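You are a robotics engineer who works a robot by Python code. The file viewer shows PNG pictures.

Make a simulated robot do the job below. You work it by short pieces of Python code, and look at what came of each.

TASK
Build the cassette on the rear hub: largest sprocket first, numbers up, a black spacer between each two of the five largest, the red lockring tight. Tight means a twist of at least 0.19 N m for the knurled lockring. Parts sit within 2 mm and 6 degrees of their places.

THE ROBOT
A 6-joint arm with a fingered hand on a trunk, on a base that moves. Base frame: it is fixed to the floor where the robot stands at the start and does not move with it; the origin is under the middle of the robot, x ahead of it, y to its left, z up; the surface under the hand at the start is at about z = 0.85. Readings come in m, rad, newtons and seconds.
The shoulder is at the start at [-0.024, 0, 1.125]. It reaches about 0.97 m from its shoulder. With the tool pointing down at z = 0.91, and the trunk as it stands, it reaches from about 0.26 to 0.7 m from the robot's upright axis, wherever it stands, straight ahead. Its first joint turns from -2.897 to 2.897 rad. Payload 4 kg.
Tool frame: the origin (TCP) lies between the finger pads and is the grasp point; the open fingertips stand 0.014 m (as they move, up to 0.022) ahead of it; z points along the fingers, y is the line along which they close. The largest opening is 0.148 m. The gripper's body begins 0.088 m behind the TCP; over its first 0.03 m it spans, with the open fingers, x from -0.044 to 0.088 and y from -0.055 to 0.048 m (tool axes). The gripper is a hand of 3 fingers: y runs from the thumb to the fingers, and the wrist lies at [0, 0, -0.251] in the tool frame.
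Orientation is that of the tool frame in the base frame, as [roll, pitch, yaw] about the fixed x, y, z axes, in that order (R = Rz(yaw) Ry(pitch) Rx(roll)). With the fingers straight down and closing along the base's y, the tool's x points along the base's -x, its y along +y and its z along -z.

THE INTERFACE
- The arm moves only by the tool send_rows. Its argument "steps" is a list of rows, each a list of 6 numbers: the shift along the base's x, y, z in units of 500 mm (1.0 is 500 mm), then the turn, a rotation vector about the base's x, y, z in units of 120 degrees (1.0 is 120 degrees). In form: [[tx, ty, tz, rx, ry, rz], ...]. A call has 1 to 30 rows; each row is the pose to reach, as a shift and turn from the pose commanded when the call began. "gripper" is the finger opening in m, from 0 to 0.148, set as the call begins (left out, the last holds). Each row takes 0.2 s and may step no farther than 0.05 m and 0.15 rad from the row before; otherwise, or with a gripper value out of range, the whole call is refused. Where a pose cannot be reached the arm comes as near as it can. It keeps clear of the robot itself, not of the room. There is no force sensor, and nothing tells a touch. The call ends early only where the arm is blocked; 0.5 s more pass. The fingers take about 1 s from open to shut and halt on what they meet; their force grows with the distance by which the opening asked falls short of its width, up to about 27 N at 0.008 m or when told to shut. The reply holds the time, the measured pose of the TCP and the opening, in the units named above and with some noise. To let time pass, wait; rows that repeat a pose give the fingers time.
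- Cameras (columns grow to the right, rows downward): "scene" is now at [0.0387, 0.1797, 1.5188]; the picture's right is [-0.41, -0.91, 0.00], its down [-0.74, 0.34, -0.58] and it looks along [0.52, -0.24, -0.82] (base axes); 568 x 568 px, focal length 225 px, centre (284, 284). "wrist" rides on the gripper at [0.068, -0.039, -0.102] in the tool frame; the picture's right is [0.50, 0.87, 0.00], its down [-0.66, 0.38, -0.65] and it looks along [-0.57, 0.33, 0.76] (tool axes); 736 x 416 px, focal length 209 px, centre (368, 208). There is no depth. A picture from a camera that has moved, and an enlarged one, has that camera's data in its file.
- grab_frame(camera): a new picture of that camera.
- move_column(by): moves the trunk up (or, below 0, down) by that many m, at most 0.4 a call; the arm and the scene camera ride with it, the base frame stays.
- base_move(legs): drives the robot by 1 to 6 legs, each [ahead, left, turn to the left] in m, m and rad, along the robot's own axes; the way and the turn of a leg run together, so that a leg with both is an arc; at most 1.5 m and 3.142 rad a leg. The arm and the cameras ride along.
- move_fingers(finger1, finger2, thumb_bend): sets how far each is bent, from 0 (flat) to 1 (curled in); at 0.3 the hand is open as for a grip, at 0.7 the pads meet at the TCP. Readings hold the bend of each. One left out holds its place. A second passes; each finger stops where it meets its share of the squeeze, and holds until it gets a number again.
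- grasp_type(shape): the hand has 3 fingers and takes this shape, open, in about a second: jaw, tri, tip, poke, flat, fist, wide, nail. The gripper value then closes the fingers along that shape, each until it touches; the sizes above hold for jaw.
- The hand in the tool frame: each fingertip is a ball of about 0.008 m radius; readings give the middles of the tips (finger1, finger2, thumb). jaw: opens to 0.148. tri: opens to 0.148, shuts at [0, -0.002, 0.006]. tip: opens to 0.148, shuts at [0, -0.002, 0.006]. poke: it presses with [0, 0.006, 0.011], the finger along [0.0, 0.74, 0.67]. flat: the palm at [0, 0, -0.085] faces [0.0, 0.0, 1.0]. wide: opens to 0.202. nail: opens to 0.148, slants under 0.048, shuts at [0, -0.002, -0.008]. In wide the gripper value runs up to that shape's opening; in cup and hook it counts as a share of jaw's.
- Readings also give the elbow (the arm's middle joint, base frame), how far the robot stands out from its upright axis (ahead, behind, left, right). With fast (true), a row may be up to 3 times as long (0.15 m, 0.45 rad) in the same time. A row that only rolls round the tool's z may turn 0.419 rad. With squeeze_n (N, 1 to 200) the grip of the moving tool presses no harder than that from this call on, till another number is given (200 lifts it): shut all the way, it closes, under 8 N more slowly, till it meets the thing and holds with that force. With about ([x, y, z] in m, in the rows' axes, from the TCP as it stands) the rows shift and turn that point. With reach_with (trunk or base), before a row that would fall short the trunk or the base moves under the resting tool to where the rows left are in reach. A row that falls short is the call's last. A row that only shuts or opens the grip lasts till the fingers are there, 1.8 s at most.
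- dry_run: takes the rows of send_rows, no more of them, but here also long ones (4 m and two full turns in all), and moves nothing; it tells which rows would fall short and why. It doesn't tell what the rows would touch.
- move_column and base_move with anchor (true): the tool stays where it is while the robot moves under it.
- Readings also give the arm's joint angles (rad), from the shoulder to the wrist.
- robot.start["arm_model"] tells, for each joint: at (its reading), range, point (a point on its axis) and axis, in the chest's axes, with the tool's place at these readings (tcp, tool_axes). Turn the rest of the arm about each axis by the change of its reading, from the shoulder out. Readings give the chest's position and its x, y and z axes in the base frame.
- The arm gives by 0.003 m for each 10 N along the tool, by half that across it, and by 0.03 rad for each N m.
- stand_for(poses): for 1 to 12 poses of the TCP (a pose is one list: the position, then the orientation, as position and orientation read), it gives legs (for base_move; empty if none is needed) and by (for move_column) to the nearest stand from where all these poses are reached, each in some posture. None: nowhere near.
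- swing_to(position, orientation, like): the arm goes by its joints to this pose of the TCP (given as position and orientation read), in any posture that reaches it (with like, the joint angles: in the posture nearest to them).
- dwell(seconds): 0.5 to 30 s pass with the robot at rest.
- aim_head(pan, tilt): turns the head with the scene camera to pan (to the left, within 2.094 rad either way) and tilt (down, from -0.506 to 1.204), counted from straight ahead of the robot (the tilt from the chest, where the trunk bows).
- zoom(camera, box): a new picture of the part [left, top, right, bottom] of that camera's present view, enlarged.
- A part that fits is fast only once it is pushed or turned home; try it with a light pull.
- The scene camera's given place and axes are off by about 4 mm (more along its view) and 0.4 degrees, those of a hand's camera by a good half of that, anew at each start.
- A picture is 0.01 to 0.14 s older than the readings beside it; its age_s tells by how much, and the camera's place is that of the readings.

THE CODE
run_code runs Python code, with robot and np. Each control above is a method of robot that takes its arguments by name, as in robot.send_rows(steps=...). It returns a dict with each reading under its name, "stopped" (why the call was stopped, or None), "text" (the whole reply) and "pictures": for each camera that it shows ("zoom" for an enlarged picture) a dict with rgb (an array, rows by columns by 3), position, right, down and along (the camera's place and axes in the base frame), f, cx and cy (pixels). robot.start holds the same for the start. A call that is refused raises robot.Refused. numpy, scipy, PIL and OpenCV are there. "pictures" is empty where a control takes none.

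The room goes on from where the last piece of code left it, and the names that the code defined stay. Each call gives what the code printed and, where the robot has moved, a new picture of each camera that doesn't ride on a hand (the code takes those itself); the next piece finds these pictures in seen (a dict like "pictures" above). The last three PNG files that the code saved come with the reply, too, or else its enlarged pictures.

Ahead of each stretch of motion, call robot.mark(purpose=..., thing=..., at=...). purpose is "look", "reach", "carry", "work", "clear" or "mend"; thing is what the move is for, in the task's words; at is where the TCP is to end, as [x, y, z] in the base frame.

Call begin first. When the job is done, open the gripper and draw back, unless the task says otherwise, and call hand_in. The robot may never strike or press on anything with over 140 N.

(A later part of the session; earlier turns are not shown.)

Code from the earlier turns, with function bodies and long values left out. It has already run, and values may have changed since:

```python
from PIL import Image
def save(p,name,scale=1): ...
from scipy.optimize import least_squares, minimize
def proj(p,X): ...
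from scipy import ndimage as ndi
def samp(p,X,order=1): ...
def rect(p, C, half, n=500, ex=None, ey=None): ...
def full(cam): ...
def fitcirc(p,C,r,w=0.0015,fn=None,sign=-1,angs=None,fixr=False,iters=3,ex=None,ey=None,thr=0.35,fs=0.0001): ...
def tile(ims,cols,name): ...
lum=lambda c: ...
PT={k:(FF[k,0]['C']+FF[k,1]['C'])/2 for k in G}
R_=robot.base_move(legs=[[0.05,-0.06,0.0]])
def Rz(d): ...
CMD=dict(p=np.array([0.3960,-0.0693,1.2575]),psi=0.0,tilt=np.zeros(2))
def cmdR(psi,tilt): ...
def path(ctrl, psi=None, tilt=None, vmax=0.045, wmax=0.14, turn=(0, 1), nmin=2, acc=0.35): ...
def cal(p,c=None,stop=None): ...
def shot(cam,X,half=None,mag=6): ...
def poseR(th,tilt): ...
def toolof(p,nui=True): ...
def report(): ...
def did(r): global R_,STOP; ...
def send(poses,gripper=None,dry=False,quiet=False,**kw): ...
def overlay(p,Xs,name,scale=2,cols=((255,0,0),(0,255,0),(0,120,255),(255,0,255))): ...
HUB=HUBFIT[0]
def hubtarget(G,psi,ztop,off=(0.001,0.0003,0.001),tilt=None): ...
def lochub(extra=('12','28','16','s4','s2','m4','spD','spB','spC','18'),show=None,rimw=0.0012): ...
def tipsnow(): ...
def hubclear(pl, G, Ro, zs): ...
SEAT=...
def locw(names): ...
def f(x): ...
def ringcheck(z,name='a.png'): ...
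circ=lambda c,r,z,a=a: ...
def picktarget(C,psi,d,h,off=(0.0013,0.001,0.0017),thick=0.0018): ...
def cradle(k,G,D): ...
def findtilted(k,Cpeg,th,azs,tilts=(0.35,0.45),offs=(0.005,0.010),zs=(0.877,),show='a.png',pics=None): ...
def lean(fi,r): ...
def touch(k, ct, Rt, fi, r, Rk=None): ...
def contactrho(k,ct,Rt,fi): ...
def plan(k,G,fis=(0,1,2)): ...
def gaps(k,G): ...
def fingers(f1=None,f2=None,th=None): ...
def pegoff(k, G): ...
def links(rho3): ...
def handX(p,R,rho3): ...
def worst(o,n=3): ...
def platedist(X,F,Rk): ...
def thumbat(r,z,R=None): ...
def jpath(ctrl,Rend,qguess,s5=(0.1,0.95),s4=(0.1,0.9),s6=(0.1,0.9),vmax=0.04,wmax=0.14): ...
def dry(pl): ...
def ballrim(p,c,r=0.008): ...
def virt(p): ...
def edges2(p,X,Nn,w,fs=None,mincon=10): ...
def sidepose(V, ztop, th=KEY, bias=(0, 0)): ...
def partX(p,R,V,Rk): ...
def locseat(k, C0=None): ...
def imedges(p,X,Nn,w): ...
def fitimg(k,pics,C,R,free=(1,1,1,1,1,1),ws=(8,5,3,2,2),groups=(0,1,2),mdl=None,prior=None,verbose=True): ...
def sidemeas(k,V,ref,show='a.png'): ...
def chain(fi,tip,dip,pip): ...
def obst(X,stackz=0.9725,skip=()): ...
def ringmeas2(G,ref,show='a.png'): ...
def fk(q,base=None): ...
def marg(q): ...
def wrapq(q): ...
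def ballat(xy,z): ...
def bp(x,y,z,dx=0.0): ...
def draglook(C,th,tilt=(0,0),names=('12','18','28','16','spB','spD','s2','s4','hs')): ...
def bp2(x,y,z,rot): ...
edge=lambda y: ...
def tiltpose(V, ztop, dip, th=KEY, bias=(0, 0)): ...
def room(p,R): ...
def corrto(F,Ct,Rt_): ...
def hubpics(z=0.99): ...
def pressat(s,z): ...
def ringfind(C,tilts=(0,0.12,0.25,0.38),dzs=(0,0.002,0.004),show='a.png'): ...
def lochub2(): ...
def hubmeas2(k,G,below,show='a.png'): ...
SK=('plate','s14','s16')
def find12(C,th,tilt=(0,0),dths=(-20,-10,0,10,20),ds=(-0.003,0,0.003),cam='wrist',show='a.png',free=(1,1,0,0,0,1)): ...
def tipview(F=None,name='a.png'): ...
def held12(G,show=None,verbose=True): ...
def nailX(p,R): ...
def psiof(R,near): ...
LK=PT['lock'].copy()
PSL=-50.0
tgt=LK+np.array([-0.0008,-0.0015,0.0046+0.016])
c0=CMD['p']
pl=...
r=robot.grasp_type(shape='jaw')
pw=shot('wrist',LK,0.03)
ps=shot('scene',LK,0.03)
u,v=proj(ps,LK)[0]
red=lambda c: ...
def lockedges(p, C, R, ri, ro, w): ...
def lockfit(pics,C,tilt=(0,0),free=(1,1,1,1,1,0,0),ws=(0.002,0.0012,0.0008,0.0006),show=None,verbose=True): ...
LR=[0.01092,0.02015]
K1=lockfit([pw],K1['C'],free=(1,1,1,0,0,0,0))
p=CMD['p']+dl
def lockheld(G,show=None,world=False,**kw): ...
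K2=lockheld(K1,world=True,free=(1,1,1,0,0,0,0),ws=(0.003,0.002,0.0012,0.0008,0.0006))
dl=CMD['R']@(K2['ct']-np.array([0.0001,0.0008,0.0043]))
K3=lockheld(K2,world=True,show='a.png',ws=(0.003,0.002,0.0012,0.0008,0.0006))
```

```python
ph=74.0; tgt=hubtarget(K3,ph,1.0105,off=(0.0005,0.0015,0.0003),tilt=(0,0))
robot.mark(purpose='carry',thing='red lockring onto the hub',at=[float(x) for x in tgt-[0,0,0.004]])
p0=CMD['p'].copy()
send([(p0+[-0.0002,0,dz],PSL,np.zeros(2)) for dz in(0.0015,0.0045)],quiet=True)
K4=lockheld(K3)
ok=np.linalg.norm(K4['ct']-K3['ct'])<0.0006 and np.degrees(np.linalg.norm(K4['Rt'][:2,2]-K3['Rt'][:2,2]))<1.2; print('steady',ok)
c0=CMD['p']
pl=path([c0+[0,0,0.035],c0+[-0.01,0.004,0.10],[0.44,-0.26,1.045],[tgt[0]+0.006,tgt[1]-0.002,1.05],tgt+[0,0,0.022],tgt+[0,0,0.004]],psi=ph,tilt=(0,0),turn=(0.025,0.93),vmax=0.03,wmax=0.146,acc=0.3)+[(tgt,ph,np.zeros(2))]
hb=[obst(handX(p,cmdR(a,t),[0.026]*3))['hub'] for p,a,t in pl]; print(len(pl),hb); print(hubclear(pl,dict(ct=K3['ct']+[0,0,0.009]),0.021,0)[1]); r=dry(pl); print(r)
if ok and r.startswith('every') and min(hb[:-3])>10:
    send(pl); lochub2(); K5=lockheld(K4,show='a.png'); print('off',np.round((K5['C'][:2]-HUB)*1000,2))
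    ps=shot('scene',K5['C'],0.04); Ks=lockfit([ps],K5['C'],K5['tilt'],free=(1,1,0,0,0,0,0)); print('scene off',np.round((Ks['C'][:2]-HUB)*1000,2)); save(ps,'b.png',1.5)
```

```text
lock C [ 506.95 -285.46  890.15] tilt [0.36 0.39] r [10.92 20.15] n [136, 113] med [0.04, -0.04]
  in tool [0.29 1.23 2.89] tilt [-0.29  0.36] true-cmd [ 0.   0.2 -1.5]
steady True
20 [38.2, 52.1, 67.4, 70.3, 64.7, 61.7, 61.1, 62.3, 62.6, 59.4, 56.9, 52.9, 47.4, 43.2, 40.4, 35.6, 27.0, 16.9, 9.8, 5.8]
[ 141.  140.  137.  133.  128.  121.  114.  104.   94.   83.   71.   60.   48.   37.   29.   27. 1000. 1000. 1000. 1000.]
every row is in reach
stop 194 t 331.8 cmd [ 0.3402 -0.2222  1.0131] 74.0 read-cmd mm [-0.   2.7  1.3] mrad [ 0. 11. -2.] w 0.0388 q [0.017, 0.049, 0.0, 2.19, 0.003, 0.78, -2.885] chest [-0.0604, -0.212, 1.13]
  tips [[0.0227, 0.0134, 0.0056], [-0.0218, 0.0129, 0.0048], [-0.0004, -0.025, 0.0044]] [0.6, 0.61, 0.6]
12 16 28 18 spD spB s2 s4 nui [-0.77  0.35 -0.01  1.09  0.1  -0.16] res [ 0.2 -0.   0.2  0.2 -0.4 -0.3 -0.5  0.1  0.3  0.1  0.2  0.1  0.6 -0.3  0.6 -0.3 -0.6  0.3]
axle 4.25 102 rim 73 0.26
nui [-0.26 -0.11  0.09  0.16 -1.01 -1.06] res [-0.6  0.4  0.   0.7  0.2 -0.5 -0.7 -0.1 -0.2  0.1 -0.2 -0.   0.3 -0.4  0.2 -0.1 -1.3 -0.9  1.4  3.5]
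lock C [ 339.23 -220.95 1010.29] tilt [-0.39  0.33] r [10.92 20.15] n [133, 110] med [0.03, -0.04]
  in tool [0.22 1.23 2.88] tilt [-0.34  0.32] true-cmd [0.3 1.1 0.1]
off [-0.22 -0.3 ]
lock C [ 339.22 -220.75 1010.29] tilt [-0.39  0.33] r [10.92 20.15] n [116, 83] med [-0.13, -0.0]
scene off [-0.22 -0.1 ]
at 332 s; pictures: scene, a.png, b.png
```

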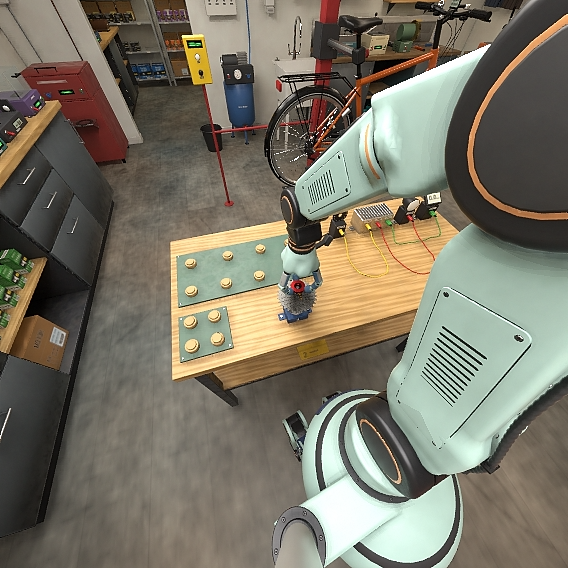

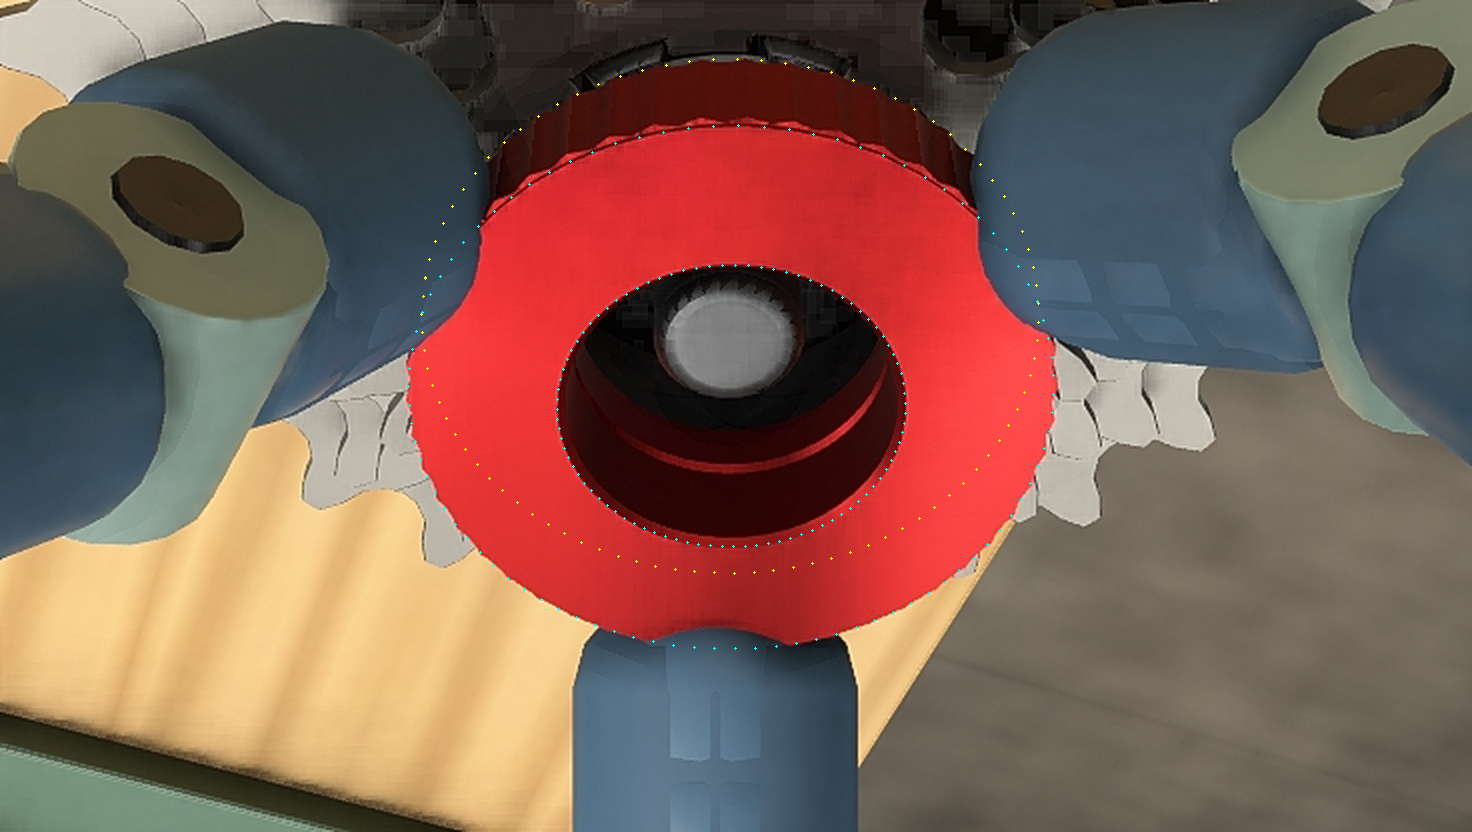

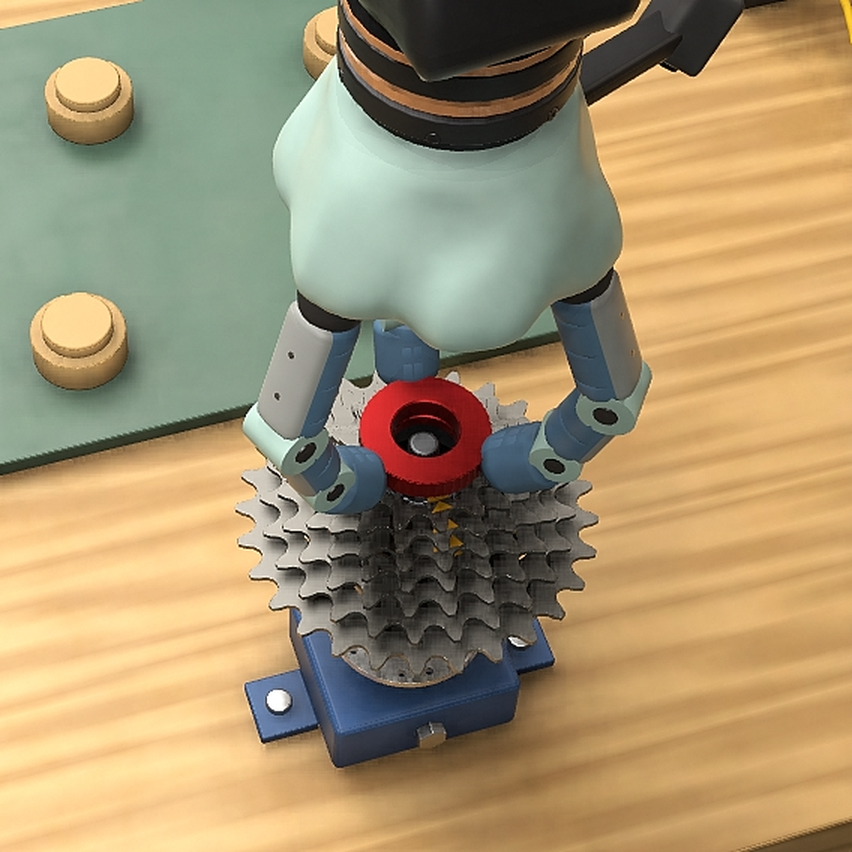

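```python
p=CMD['p']+np.array([0.00015,0.0001,0])
send([(p+[0,0,dz],ph,np.zeros(2)) for dz in(-0.0012,-0.0028,-0.0043,-0.0056)])
def lockhub(G,show='a.png',world=False):
    lochub(extra=('12','24','16','m3','m4','28','18','spD','spB','spA','s2','s4','hs','hs2')) if False else locw(['12','24','16','m3','m4','28','18','spD','spB','spA','s2','s4','21','14'])
    K=lockheld(G,show=show,world=world,ws=(0.003,0.002,0.0012,0.0008,0.0006))
    # height against the sprockets below, seen in the same view
    pw=shot('wrist',np.r_[HUB,0.975],0.07); out=[]
    for k in ('21','24','28'):
        try:
            S=SEAT[k]; Fb=fitimg(k,[pw],S['C'],Rz(S['th']),free=(1,1,1,0,0,1),groups=(1,),ws=(5,3,2),verbose=False)
            if Fb['n'][0]>40: out.append(Fb['C']-S['C']); print('  ',k,np.round((Fb['C']-S['C'])*1000,2),round(Fb['th']-S['th'],2),Fb['n'],end='')
        except Exception as e: pass
    d=np.median(out,axis=0) if out else np.zeros(3); K['Cw']=K['C']-d
    print('\n  ring off',np.round((K['Cw'][:2]-HUB)*1000,2),'top',round(K['Cw'][2]*1000,2),'raw',round(K['C'][2]*1000,2)); return K
K6=lockhub(K5)
```

```text
stop 195 t 332.8 cmd [ 0.3404 -0.2221  1.0075] 74.0 read-cmd mm [-0.4  2.7  2. ] mrad [ 0.1 11.  -4. ] w 0.0391 q [0.014, 0.059, 0.0, 2.194, 0.002, 0.764, -2.882] chest [-0.0609, -0.2122, 1.1301]
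  tips [[0.0227, 0.0134, 0.0056], [-0.0218, 0.0129, 0.0048], [0.0004, -0.024, 0.0049]] [0.6, 0.61, 0.6]
12 13.9 28 13.88 18 14.01 spD 13.95 spB 13.96 s2 2.98 s4 2.92 21 13.94 nui [-0.38 -0.44 -0.62  1.53 -0.65 -0.57] res [-0.3 -0.2  0.3 -0.2 -0.8 -0.   0.1  0.2 -0.1  0.1  0.  -0.2  0.3 -0.2  0.2  0.4]
lock C [ 339.22 -220.45 1006.77] tilt [-0.4  -0.07] r [10.92 20.15] n [132, 115] med [0.04, -0.04]
  in tool [0.71 1.34 1.95] tilt [-0.12  0.65] true-cmd [0.4 1.9 1.2]
   21 [ 0.07  0.64 -0.14] -0.59 [78]   24 [-0.15  0.57  0.05] -0.06 [101]   28 [-0.2   0.34  0.21] -0.03 [152]
  ring off [-0.07 -0.38] top 1006.73 raw 1006.77
at 333 s; pictures: scene, a.png
```

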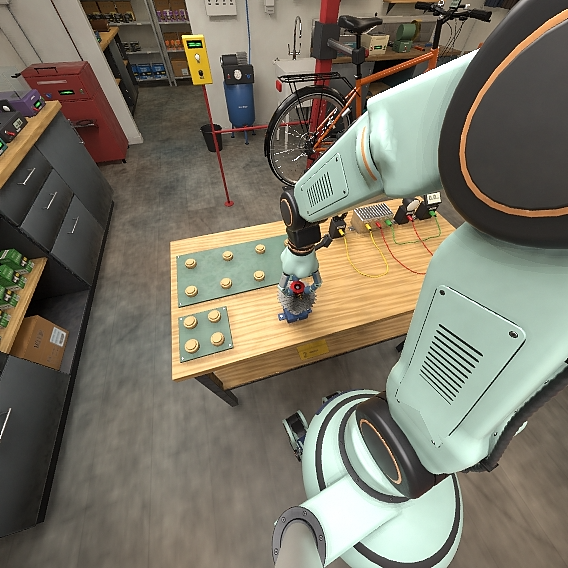

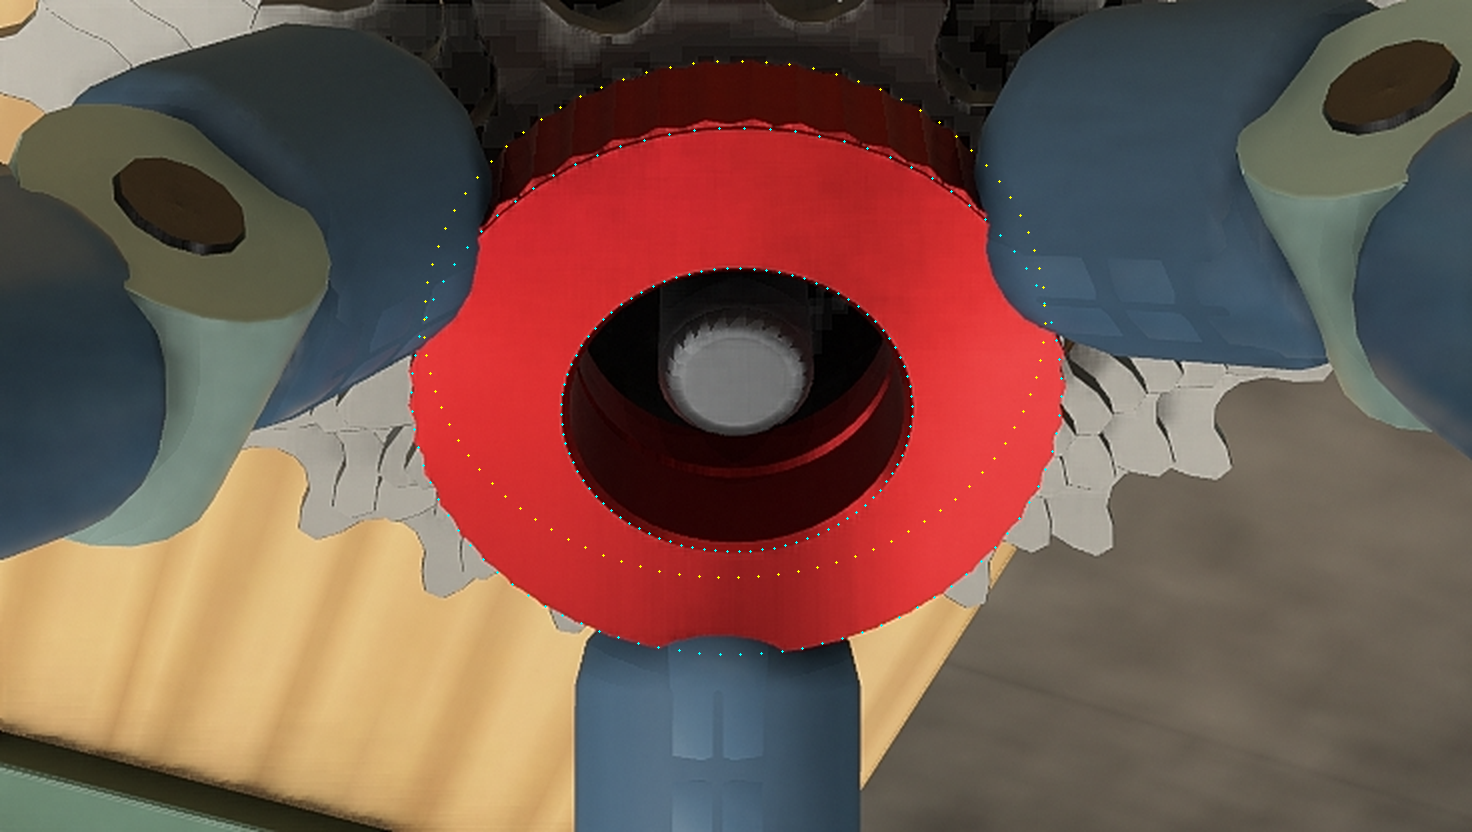

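```python
CT=np.array([0.0003,0.0011,0.0])
AX=CMD['p']+CMD['R']@CT+np.array([0.0,0.0001,0]); print(AX)
def turnrows(psi1,z1,step=8.3,ct=CT,acc=0.4):
    p0=CMD['psi']; z0=CMD['p'][2]; n=2
    while True:
        i=np.arange(n)+1; v=np.minimum(1,np.minimum(i*acc+0.05,(n+1-i)*acc))
        if v.sum()*step>=abs(psi1-p0): break
        n+=1
    f=np.cumsum(v)/v.sum()
    return [(np.r_[(AX-cmdR(p0+(psi1-p0)*u,(0,0))@ct)[:2],z0+(z1-z0)*u],p0+(psi1-p0)*u,np.zeros(2)) for u in f]
robot.mark(purpose='work',thing='red lockring: screw it in',at=[float(AX[0]),float(AX[1]),1.005])
send(turnrows(-16.0,CMD['p'][2]-0.0003))
K7=lockhub(K6)
```

```text
[ 0.3392 -0.222   1.0075]
stop 196 t 335.6 cmd [ 0.3392 -0.2231  1.0072] -16.0 read-cmd mm [-0.3  1.   2.6] mrad [4.  0.9 4.7] w 0.0377 q [0.023, 0.051, 0.0, 2.204, 0.009, 0.754, -1.33] chest [-0.0607, -0.212, 1.13]
  tips [[0.0227, 0.0134, 0.0056], [-0.0218, 0.0129, 0.0048], [0.0, -0.0242, 0.0054]] [0.6, 0.61, 0.6]
16 13.98 28 14.07 18 13.98 spD 13.96 spA 13.99 s4 2.92 21 14.01 nui [-0.09 -0.09  0.33  0.64 -0.38 -0.68] res [ 0.3 -0.  -0.1 -0.1  0.1  0.1 -0.1  0.  -0.1  0.4 -0.2 -0.3  0.1 -0.2]
lock C [ 339.15 -220.65 1006.39] tilt [-0.11  0.34] r [10.92 20.15] n [144, 116] med [0.03, -0.04]
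  in tool [0.32 1.1  2.46] tilt [-0.18  0.33] true-cmd [-0.1  1.3  1.7]
   21 [ 0.21  0.3  -0.1 ] -0.51 [78]   24 [ 0.12  0.25 -0.19] 0.02 [101]   28 [ 0.1   0.03 -0.15] 0.02 [146]
  ring off [-0.41 -0.25] top 1006.53 raw 1006.39
at 336 s; pictures: scene, a.png
```

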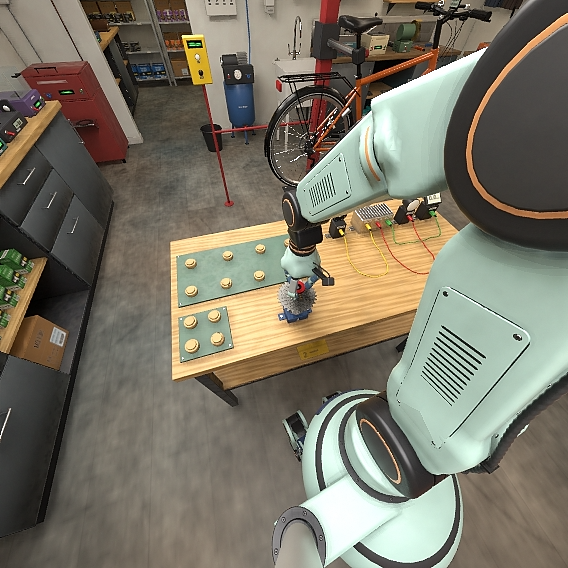

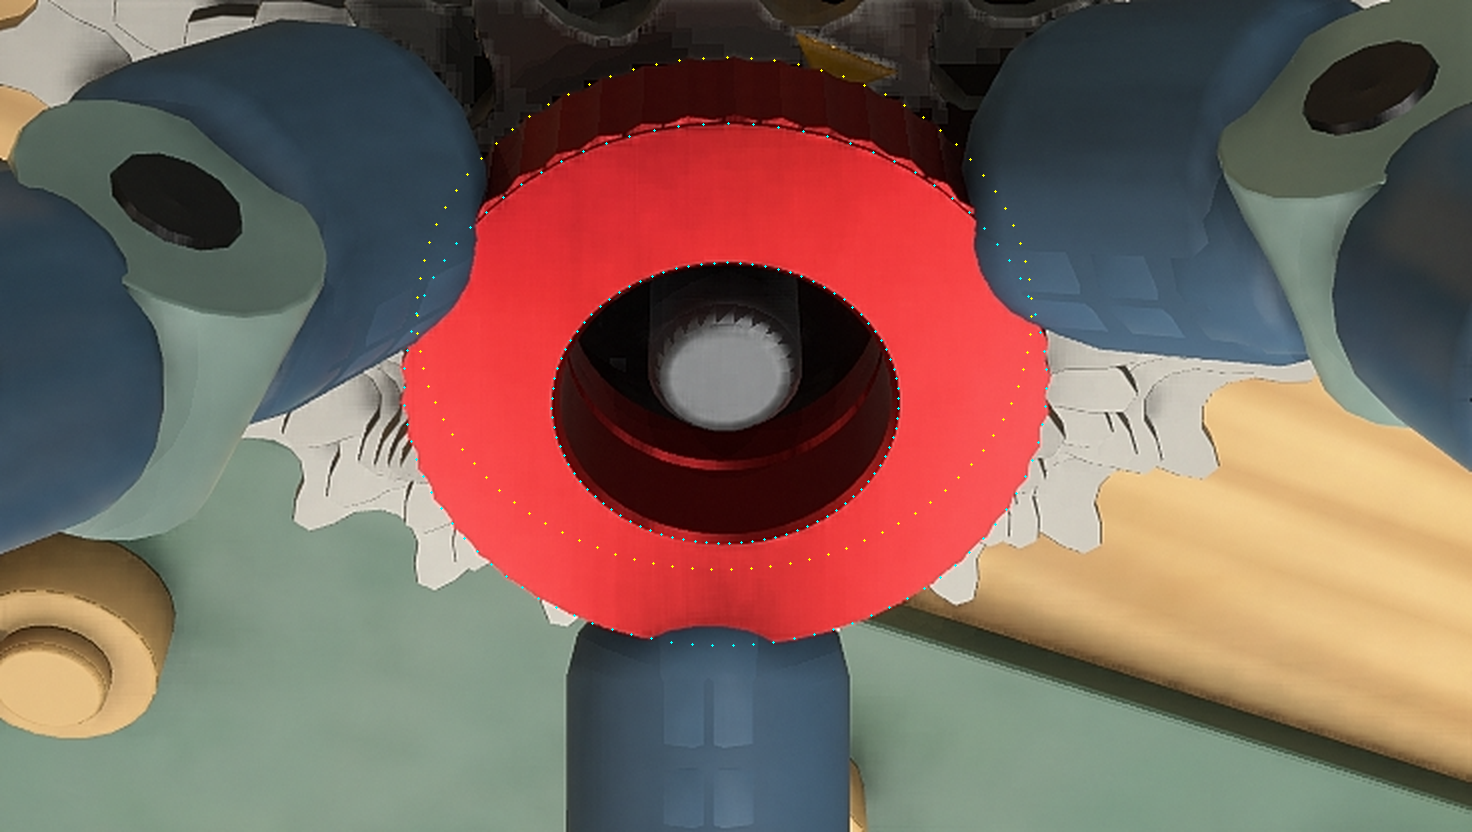

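```python
AX=AX+np.array([0.0003,0.0001,0])
send(turnrows(-254.0,CMD['p'][2]-0.0008,step=8.5,acc=0.55))
K8=lockhub(K7)
```

```text
stop 197 t 341.9 cmd [ 0.3405 -0.2213  1.0064] -254.0 read-cmd mm [-0.7  2.   2.5] mrad [-8.8  5.4 -4.5] w 0.0339 q [0.009, 0.058, 0.0, 2.199, -0.009, 0.757, 2.862] chest [-0.0609, -0.2118, 1.13]
  tips [[0.0218, 0.0117, 0.0061], [-0.023, 0.0126, 0.0069], [-0.0004, -0.023, 0.0047]] [0.61, 0.6, 0.61]
18 13.78 spB 13.84 spA 13.86 s2 2.9 s4 2.88 14 13.82 nui [ 0.43  0.11 -0.39  0.49 -1.4  -1.  ] res [-0.   0.2  0.1 -0.1  0.1  0.3  0.2 -0.   0.5 -0.  -0.5 -0.3]
lock C [ 339.24 -220.54 1005.67] tilt [-0.21 -0.28] r [10.92 20.15] n [138, 118] med [0.03, -0.03]
  in tool [0.44 1.98 2.69] tilt [0.1  0.53] true-cmd [0.5 1.7 2. ]
   21 [-0.01  0.48 -0.6 ] -0.55 [81]   24 [-0.22  0.43 -0.27] -0.06 [106]   28 [-0.23  0.17  0.02] -0.04 [159]
  ring off [ 0.01 -0.32] top 1005.94 raw 1005.67
at 342 s; pictures: scene, a.png
```

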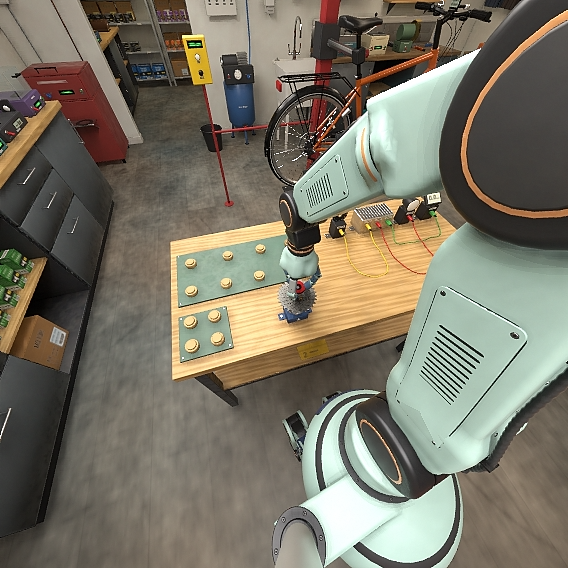

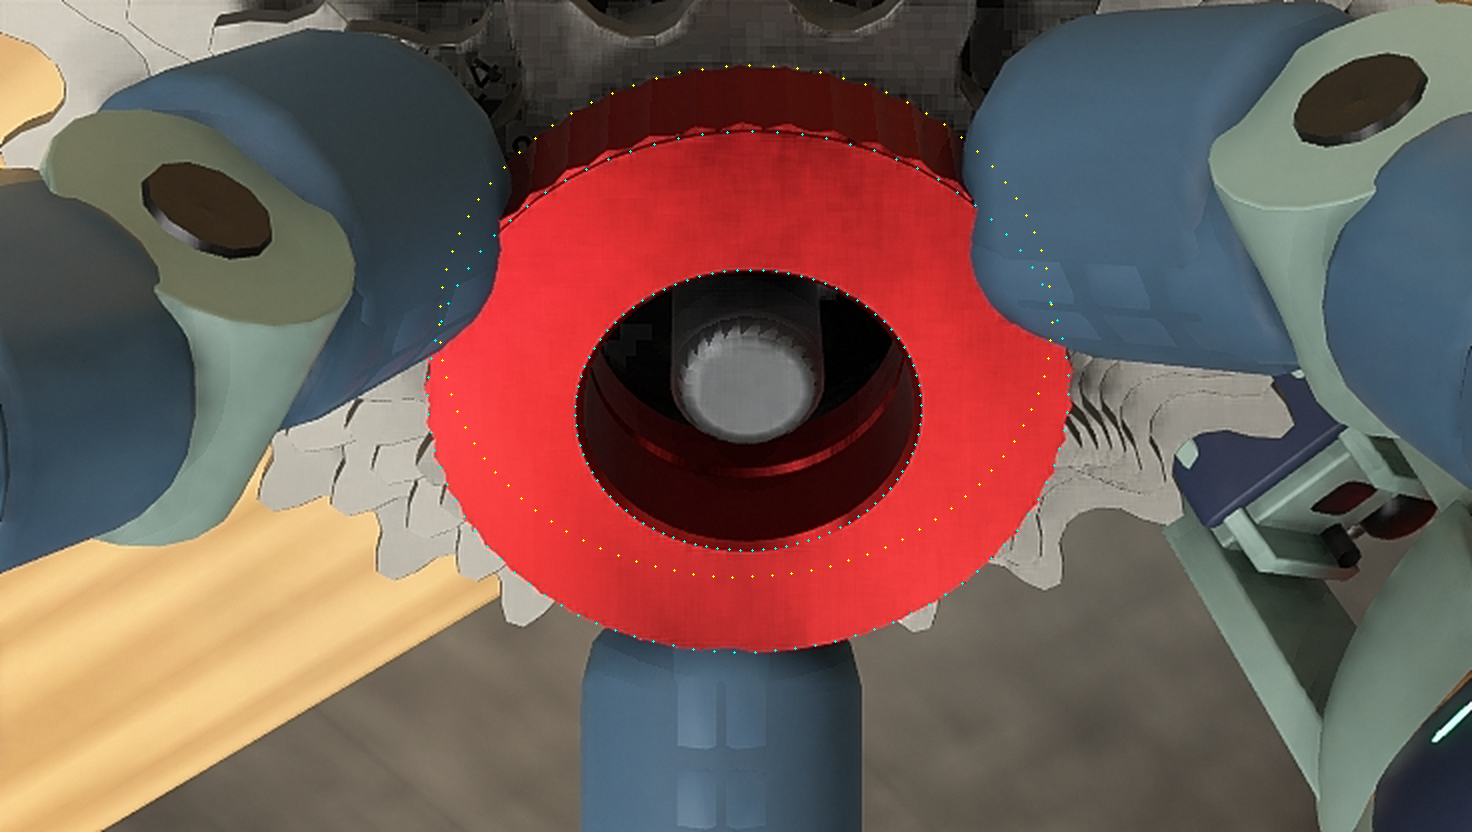

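```python
XY=np.array([0.33895,-0.2222])
def roll(p,psi1,step=23.0,first=(),acc=0.38):
    p0=first[-1][1] if first else CMD['psi']; n=2
    while True:
        i=np.arange(n)+1; v=np.minimum(1,np.minimum(i*acc,(n+1-i)*acc-0.05))
        if v.sum()*step>=abs(psi1-p0): break
        n+=1
    return list(first)+[(p.copy(),p0+(psi1-p0)*u,np.zeros(2)) for u in np.cumsum(v)/v.sum()]
def windback(z,psi1=74.0):
    p=np.r_[XY,z]; p0=CMD['psi']
    send(roll(p,psi1,first=[(CMD['p'].copy(),p0,np.zeros(2)),(p,p0+6,np.zeros(2))]),gripper=0.050,quiet=True)
def screw(psi1=-254.0,grip=0.036,sq=7,step=23.0):
    p=CMD['p'].copy(); send(roll(p,psi1,step=step,first=[(p,CMD['psi'],np.zeros(2))]),gripper=grip,squeeze_n=sq)
robot.mark(purpose='work',thing='red lockring: screw it in',at=[float(XY[0]),float(XY[1]),1.0092])
windback(1.0092); report()
K9=lockhub(dict(K8,C=np.r_[HUB,1.0058],R=np.eye(3)),world=True)
```

```text
stop 198 t 346.4 cmd [ 0.3389 -0.2222  1.0092] 74.0 read-cmd mm [0.3 2.2 1.7] mrad [-2.3  6.5  5. ] w 0.0507 q [0.014, 0.054, 0.0, 2.201, -0.002, 0.761, -2.885] chest [-0.0607, -0.212, 1.13]
  tips [[0.0297, 0.0175, 0.0061], [-0.0281, 0.0158, 0.0054], [0.0001, -0.0335, 0.0063]] [0.56, 0.57, 0.56]
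12 13.89 28 13.87 spD 13.95 spB 13.85 s2 2.92 s4 2.87 21 13.92 nui [-0.45  0.28 -0.04 -0.63  0.83 -1.45] res [-0.5  0.3  0.2 -0.2 -0.2  0.2 -0.1 -0.1  0.2 -0.2  0.2 -0.   0.1  0.2]
lock C [ 339.33 -220.83 1006.11] tilt [-0.59 -0.14] r [10.92 20.15] n [133, 138] med [0.02, -0.04]
  in tool [0.48 0.25 3.13] tilt [-0.25  0.51] true-cmd [0.8 1.8 0. ]
   21 [ 0.17  0.43 -0.16] -0.55 [77]   24 [-0.1   0.41 -0.03] -0.04 [103]   28 [-0.12  0.17  0.12] 0.0 [157]
  ring off [-0.02 -0.59] top 1006.13 raw 1006.11
at 346 s; pictures: scene, a.png
```

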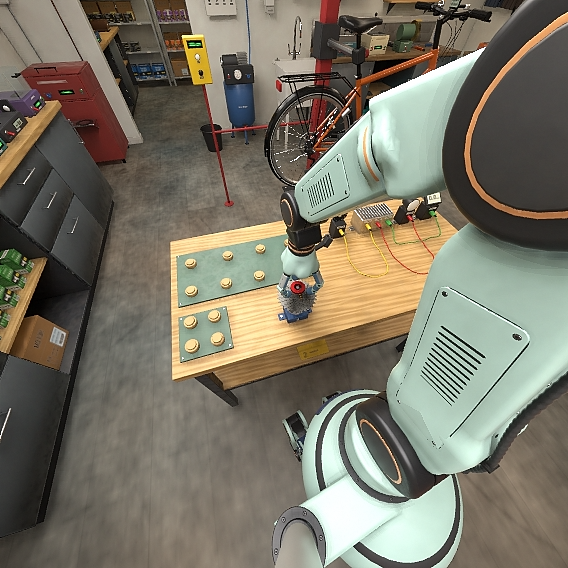

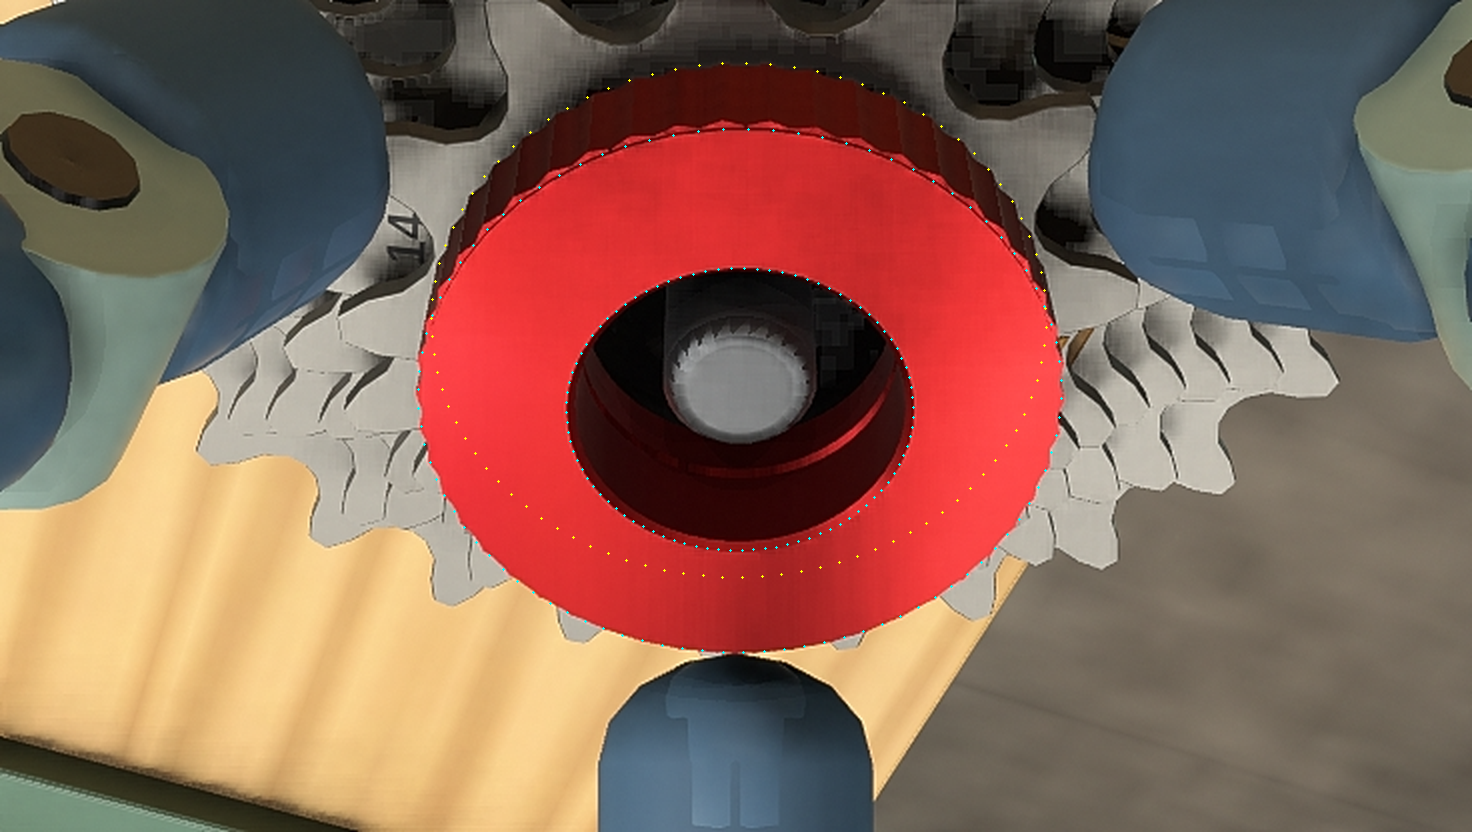

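```python
def lockz(K):
    # ring height from its parallax against the axle's end, both on the hub axis
    p=K['pw']; Fa=fitcirc(p,PT['axle'],0.0034,0.0012,fn=lum,sign=-1,iters=4,thr=0.3); o=np.array(p['position'])
    d=K['C']-o; e=Fa['C'][:2]-o[:2]; e/=np.linalg.norm(e); s=((Fa['C'][:2]-o[:2])@e)/(d[:2]@e); z=o[2]+s*d[2]
    side=np.cross(np.r_[e,0],np.r_[(o+s*d)[:2]-Fa['C'][:2],0])[2]
    print('  axle r',round(Fa['r']*1000,2),Fa['n'],'ring top by parallax',round(z*1000,2),'sideways',round(side*1000,2)); return z
for K in (K6,K7,K8,K9): lockz(K)
screw(); K10=lockhub(dict(K9,C=np.r_[HUB,1.0052],R=np.eye(3)),world=True); lockz(K10)
```

```text
axle r 4.14 86 ring top by parallax 1006.96 sideways -0.08
  axle r 4.33 98 ring top by parallax 1005.92 sideways -0.06
  axle r 4.19 83 ring top by parallax 1006.14 sideways -0.13
  axle r 4.15 93 ring top by parallax 1006.18 sideways -0.09
stop 199 t 351.1 cmd [ 0.3389 -0.2222  1.0092] -254.0 read-cmd mm [0.5 1.9 1.6] mrad [-5.4  4.3 -2.5] w 0.0371 q [0.014, 0.052, 0.0, 2.201, -0.005, 0.759, 2.852] chest [-0.0606, -0.2119, 1.13]
  tips [[0.0219, 0.0123, 0.0055], [-0.022, 0.0132, 0.0048], [0.0009, -0.0254, 0.0048]] [0.61, 0.61, 0.6]
18 13.83 spB 13.9 spA 13.94 s2 2.9 s4 2.86 14 13.91 nui [-0.28 -0.07 -0.12  1.24 -1.91  0.65] res [-0.1  0.5 -0.1 -0.3 -0.1 -0.   0.1  0.   0.2 -0.  -0.  -0.3]
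lock C [ 339.1  -220.71 1004.7 ] tilt [-0.19 -0.31] r [10.92 20.15] n [140, 105] med [0.03, -0.04]
  in tool [-0.24  0.75  4.24] tilt [-0.06  0.45] true-cmd [ 0.9  1.5 -0.3]
   21 [-0.12  0.33 -0.58] -0.56 [79]   24 [-0.33  0.29 -0.36] -0.06 [108]   28 [-0.33 -0.01  0.06] -0.02 [164]
  ring off [-0.02 -0.35] top 1005.06 raw 1004.7
  axle r 4.49 89 ring top by parallax 1004.66 sideways 0.12
at 351 s; pictures: scene, a.png
```

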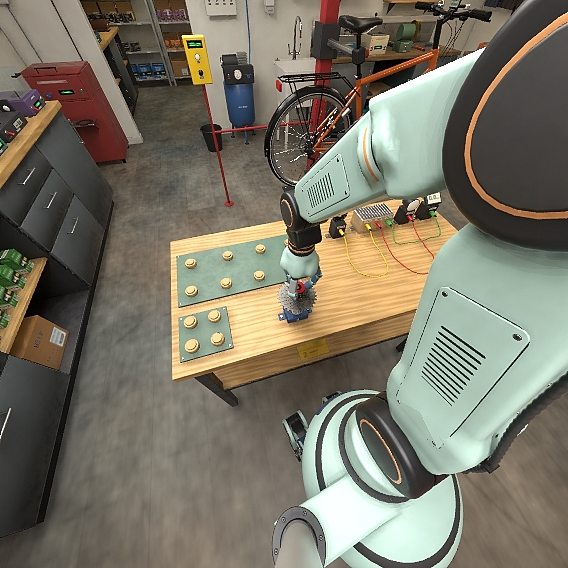

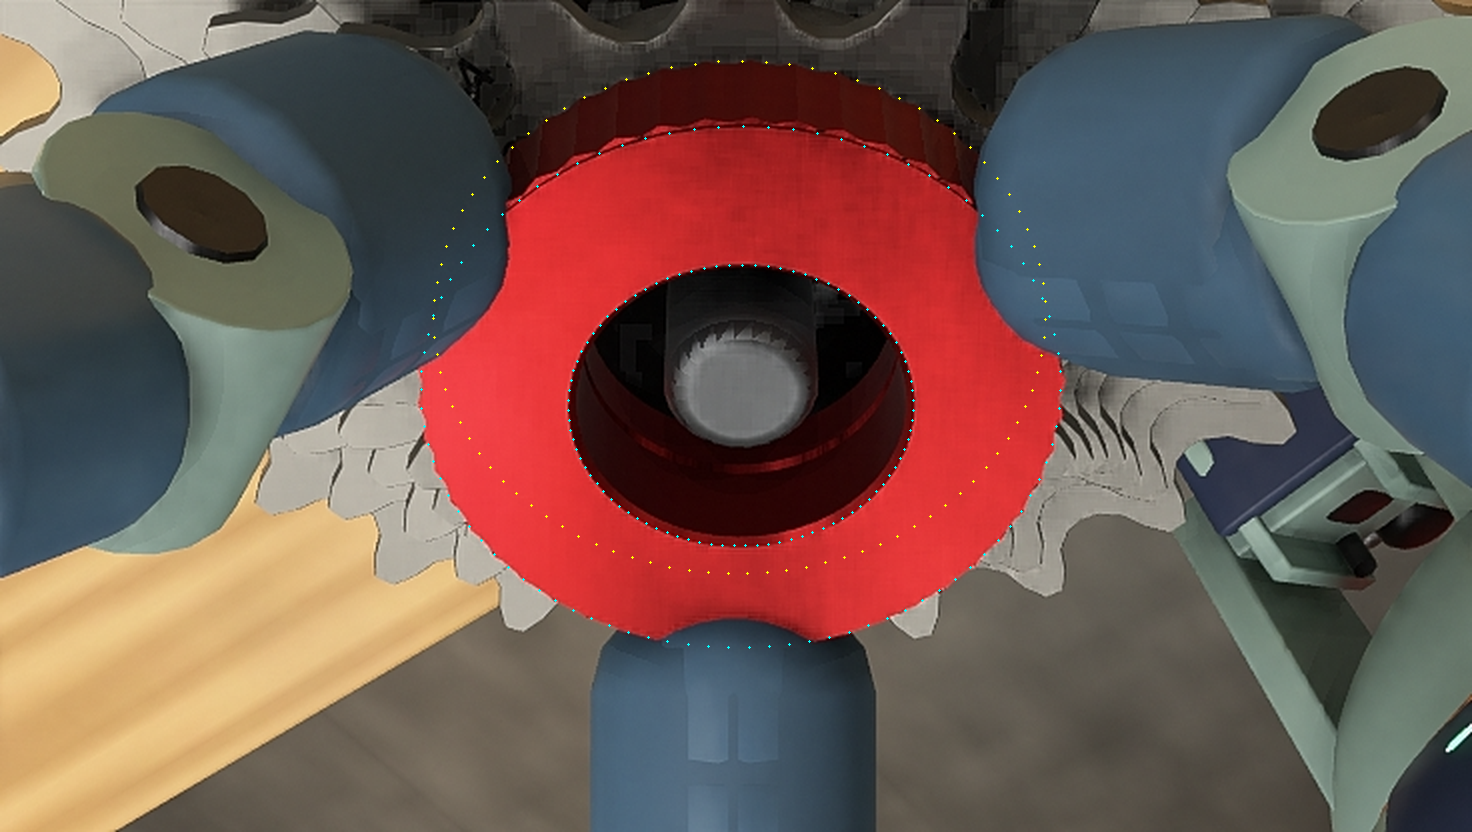

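```python
def stroke(z,guess,sq=7,grip=0.036,show=None,psi1=-254.0):
    robot.mark(purpose='work',thing='red lockring: screw it in',at=[float(XY[0]),float(XY[1]),float(z)])
    windback(z); screw(psi1=psi1,sq=sq,grip=grip)
    K=lockhub(dict(K9,C=np.r_[HUB,guess],R=np.eye(3)),world=True,show=show); lockz(K); return K
K11=stroke(1.0086,1.0038)
if 0.0005<K10['C'][2]-K11['C'][2]<0.0015 and not R_['stopped']:
    K12=stroke(1.0079,1.0028,show='a.png')
```

```text
stop 201 t 360.5 cmd [ 0.3389 -0.2222  1.0086] -254.0 read-cmd mm [1.6 1.4 2.6] mrad [-2.8  6.1  1.5] w 0.0366 q [0.016, 0.054, 0.0, 2.203, 0.0, 0.759, 2.84] chest [-0.0605, -0.212, 1.13]
  tips [[0.0223, 0.0124, 0.0042], [-0.0212, 0.0129, 0.0068], [-0.0005, -0.0253, 0.0054]] [0.61, 0.61, 0.6]
18 13.78 spB 13.83 s2 2.9 s4 2.91 14 13.8 nui [ 0.67  0.21 -0.5   0.51 -1.82 -0.06] res [-0.1  0.3  0.2 -0.   0.6  0.2  0.7  0.1 -0.8 -0.5]
lock C [ 339.49 -220.59 1004.09] tilt [-0.25 -0.26] r [10.92 20.15] n [138, 106] med [0.03, -0.04]
  in tool [-0.27  0.4   4.4 ] tilt [-0.28  0.47] true-cmd [ 1.   1.5 -0.1]
   21 [ 0.24  0.44 -0.65] -0.52 [85]   24 [ 0.01  0.42 -0.45] -0.04 [104]   28 [ 0.01  0.13 -0.1 ] 0.01 [159]
  ring off [ 0.03 -0.36] top 1004.54 raw 1004.09
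  axle r 4.48 87 ring top by parallax 1004.14 sideways 0.21
stop 203 t 369.7 cmd [ 0.3389 -0.2222  1.0079] -254.0 read-cmd mm [1.  1.5 2.4] mrad [ 0.8  8.1 -3.4] w 0.0344 q [0.016, 0.056, 0.0, 2.199, 0.002, 0.761, 2.843] chest [-0.0608, -0.2119, 1.13]
  tips [[0.0227, 0.0128, 0.0063], [-0.023, 0.0133, 0.006], [-0.0002, -0.0249, 0.0059]] [0.6, 0.6, 0.61]
18 13.78 spB 13.85 s2 2.92 s4 2.89 14 13.95 nui [-0.27 -0.02  0.14  1.73  0.21  1.22] res [-3.8  1.  -3.1  1.8  0.6 -0.7  0.1 -0.5  0.2 -1.2]
lock C [ 339.06 -220.48 1004.3 ] tilt [-0.4  -0.39] r [10.92 20.15] n [138, 119] med [0.03, -0.05]
  in tool [0.01 0.33 4.93] tilt [-0.44  0.58] true-cmd [0.4 1.8 1.3]
   21 [-0.22  0.51  0.26] -0.56 [83]   24 [-0.41  0.51  0.25] -0.09 [113]   28 [-0.39  0.2   0.62] -0.04 [161]
  ring off [ 0.01 -0.34] top 1004.04 raw 1004.3
  axle r 4.23 89 ring top by parallax 1004.22 sideways -0.07
at 370 s; pictures: scene, a.png
```

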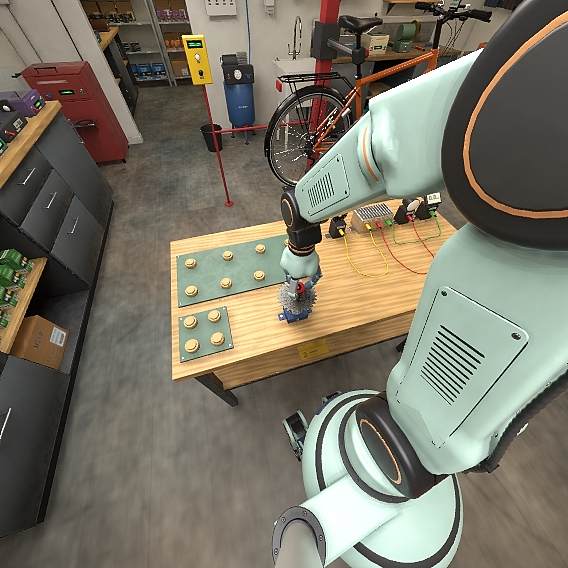

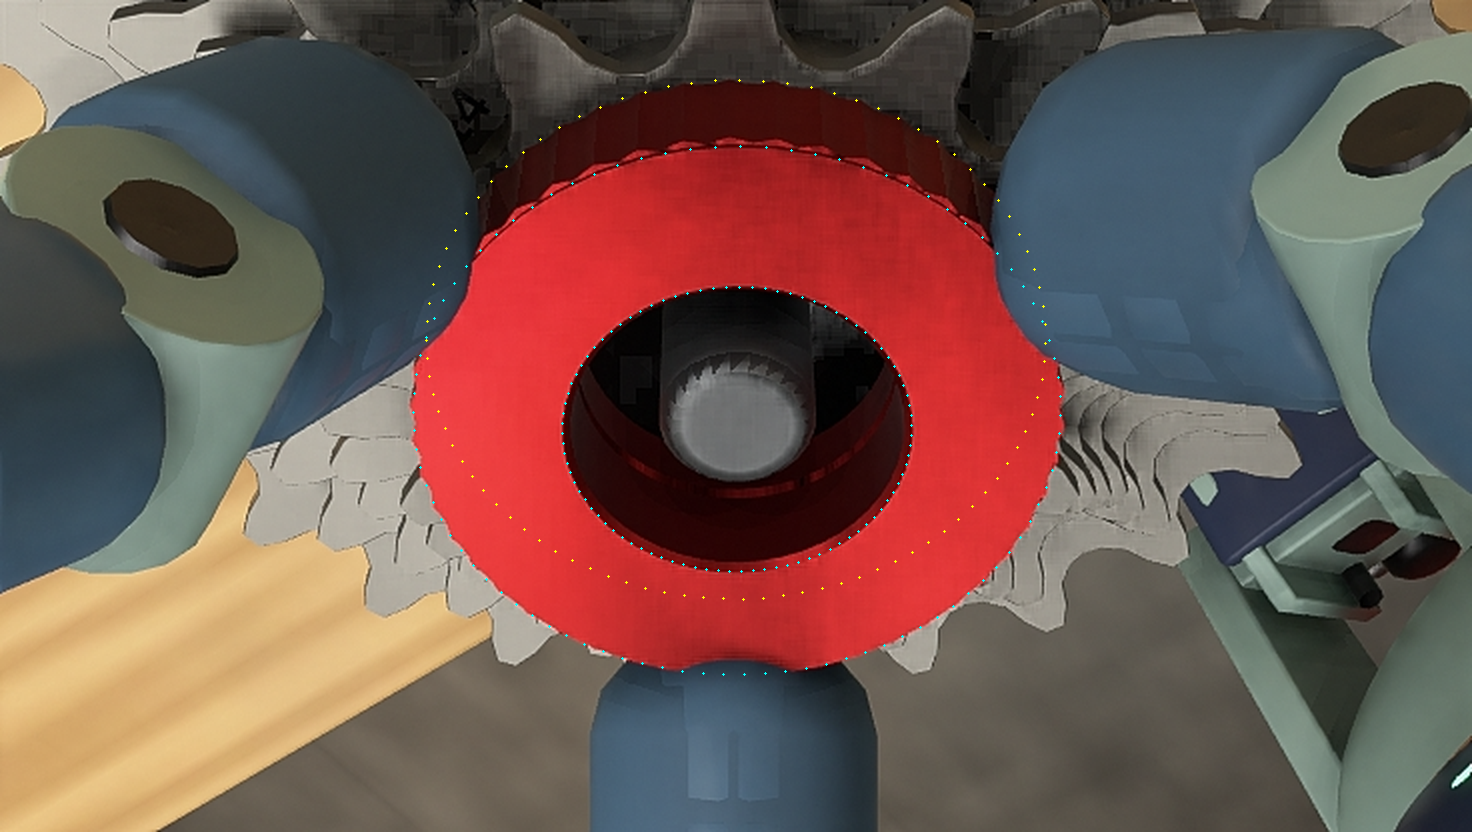

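```python
def lockz2(K):
    p=K['pw']; o=np.array(p['position']); d=K['C']-o; az=np.arctan2(d[1],d[0])
    # start from the ring's own axis, so that the camera's pose error drops out
    Fa=fitcirc(p,np.r_[K['C'][:2],PT['axle'][2]],0.0044,0.0022,fn=lum,sign=-1,iters=4,thr=0.3,fixr=True,angs=az+np.radians(np.linspace(-50,50,41)))
    e=d[:2]/np.linalg.norm(d[:2]); s=((Fa['C'][:2]-o[:2])@e)/(d[:2]@e); z=o[2]+s*d[2]
    print('  parallax top',round(z*1000,2),Fa['n'],round(Fa['mad'],3)); return z
for n in('K6','K7','K8','K9','K10','K11','K12'): print(n,end=''); lockz2(globals()[n])
def lockscene(z=1.004,show=None):
    ps=shot('scene',np.r_[HUB,z],0.03); zs=[]
    for i in range(3):
        ps=shot('scene',np.r_[HUB,z],0.03); F=lockfit([ps],np.r_[HUB,z],(0,0),free=(0,0,1,0,0,0,0),verbose=(i==0),ws=(0.0015,0.001,0.001)); zs.append(F['C'][2])
    print('  scene top',np.round(np.array(zs)*1000,2))
    if show:
        u,v=proj(ps,np.r_[HUB,z])[0]; im=overlay(ps,[circ(HUB,LR[0],zs[-1]),circ(HUB,LR[1],zs[-1])],None,scale=6,cols=((0,255,255),(255,255,0))); Image.fromarray(im[int(v*6)-450:int(v*6)+550,int(u*6)-550:int(u*6)+550]).save(show)
    return np.mean(zs)
lockscene(show='b.png')
tile([rect(K['pw'],K['C'],0.023,600,toolof(K['pw'])[1][:,0]*[1,1,0],-toolof(K['pw'])[1][:,1]*[1,1,0]) for K in (K5,K6,K7,K8,K10,K12)],3,'a.png')
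```

```text
K6  parallax top 1006.86 34 0.082
K7  parallax top 1006.02 41 0.039
K8  parallax top 1005.4 41 0.047
K9  parallax top 1006.34 30 0.064
K10  parallax top 1004.53 41 0.071
K11  parallax top 1004.05 41 0.044
K12  parallax top 1003.41 41 0.035
lock C [ 339.45 -220.65 1003.48] tilt [0. 0.] r [10.92 20.15] n [60, 35] med [-0.03, 0.17]
  scene top [1003.48 1003.47 1003.48]
at 370 s; pictures: b.png, a.png
```

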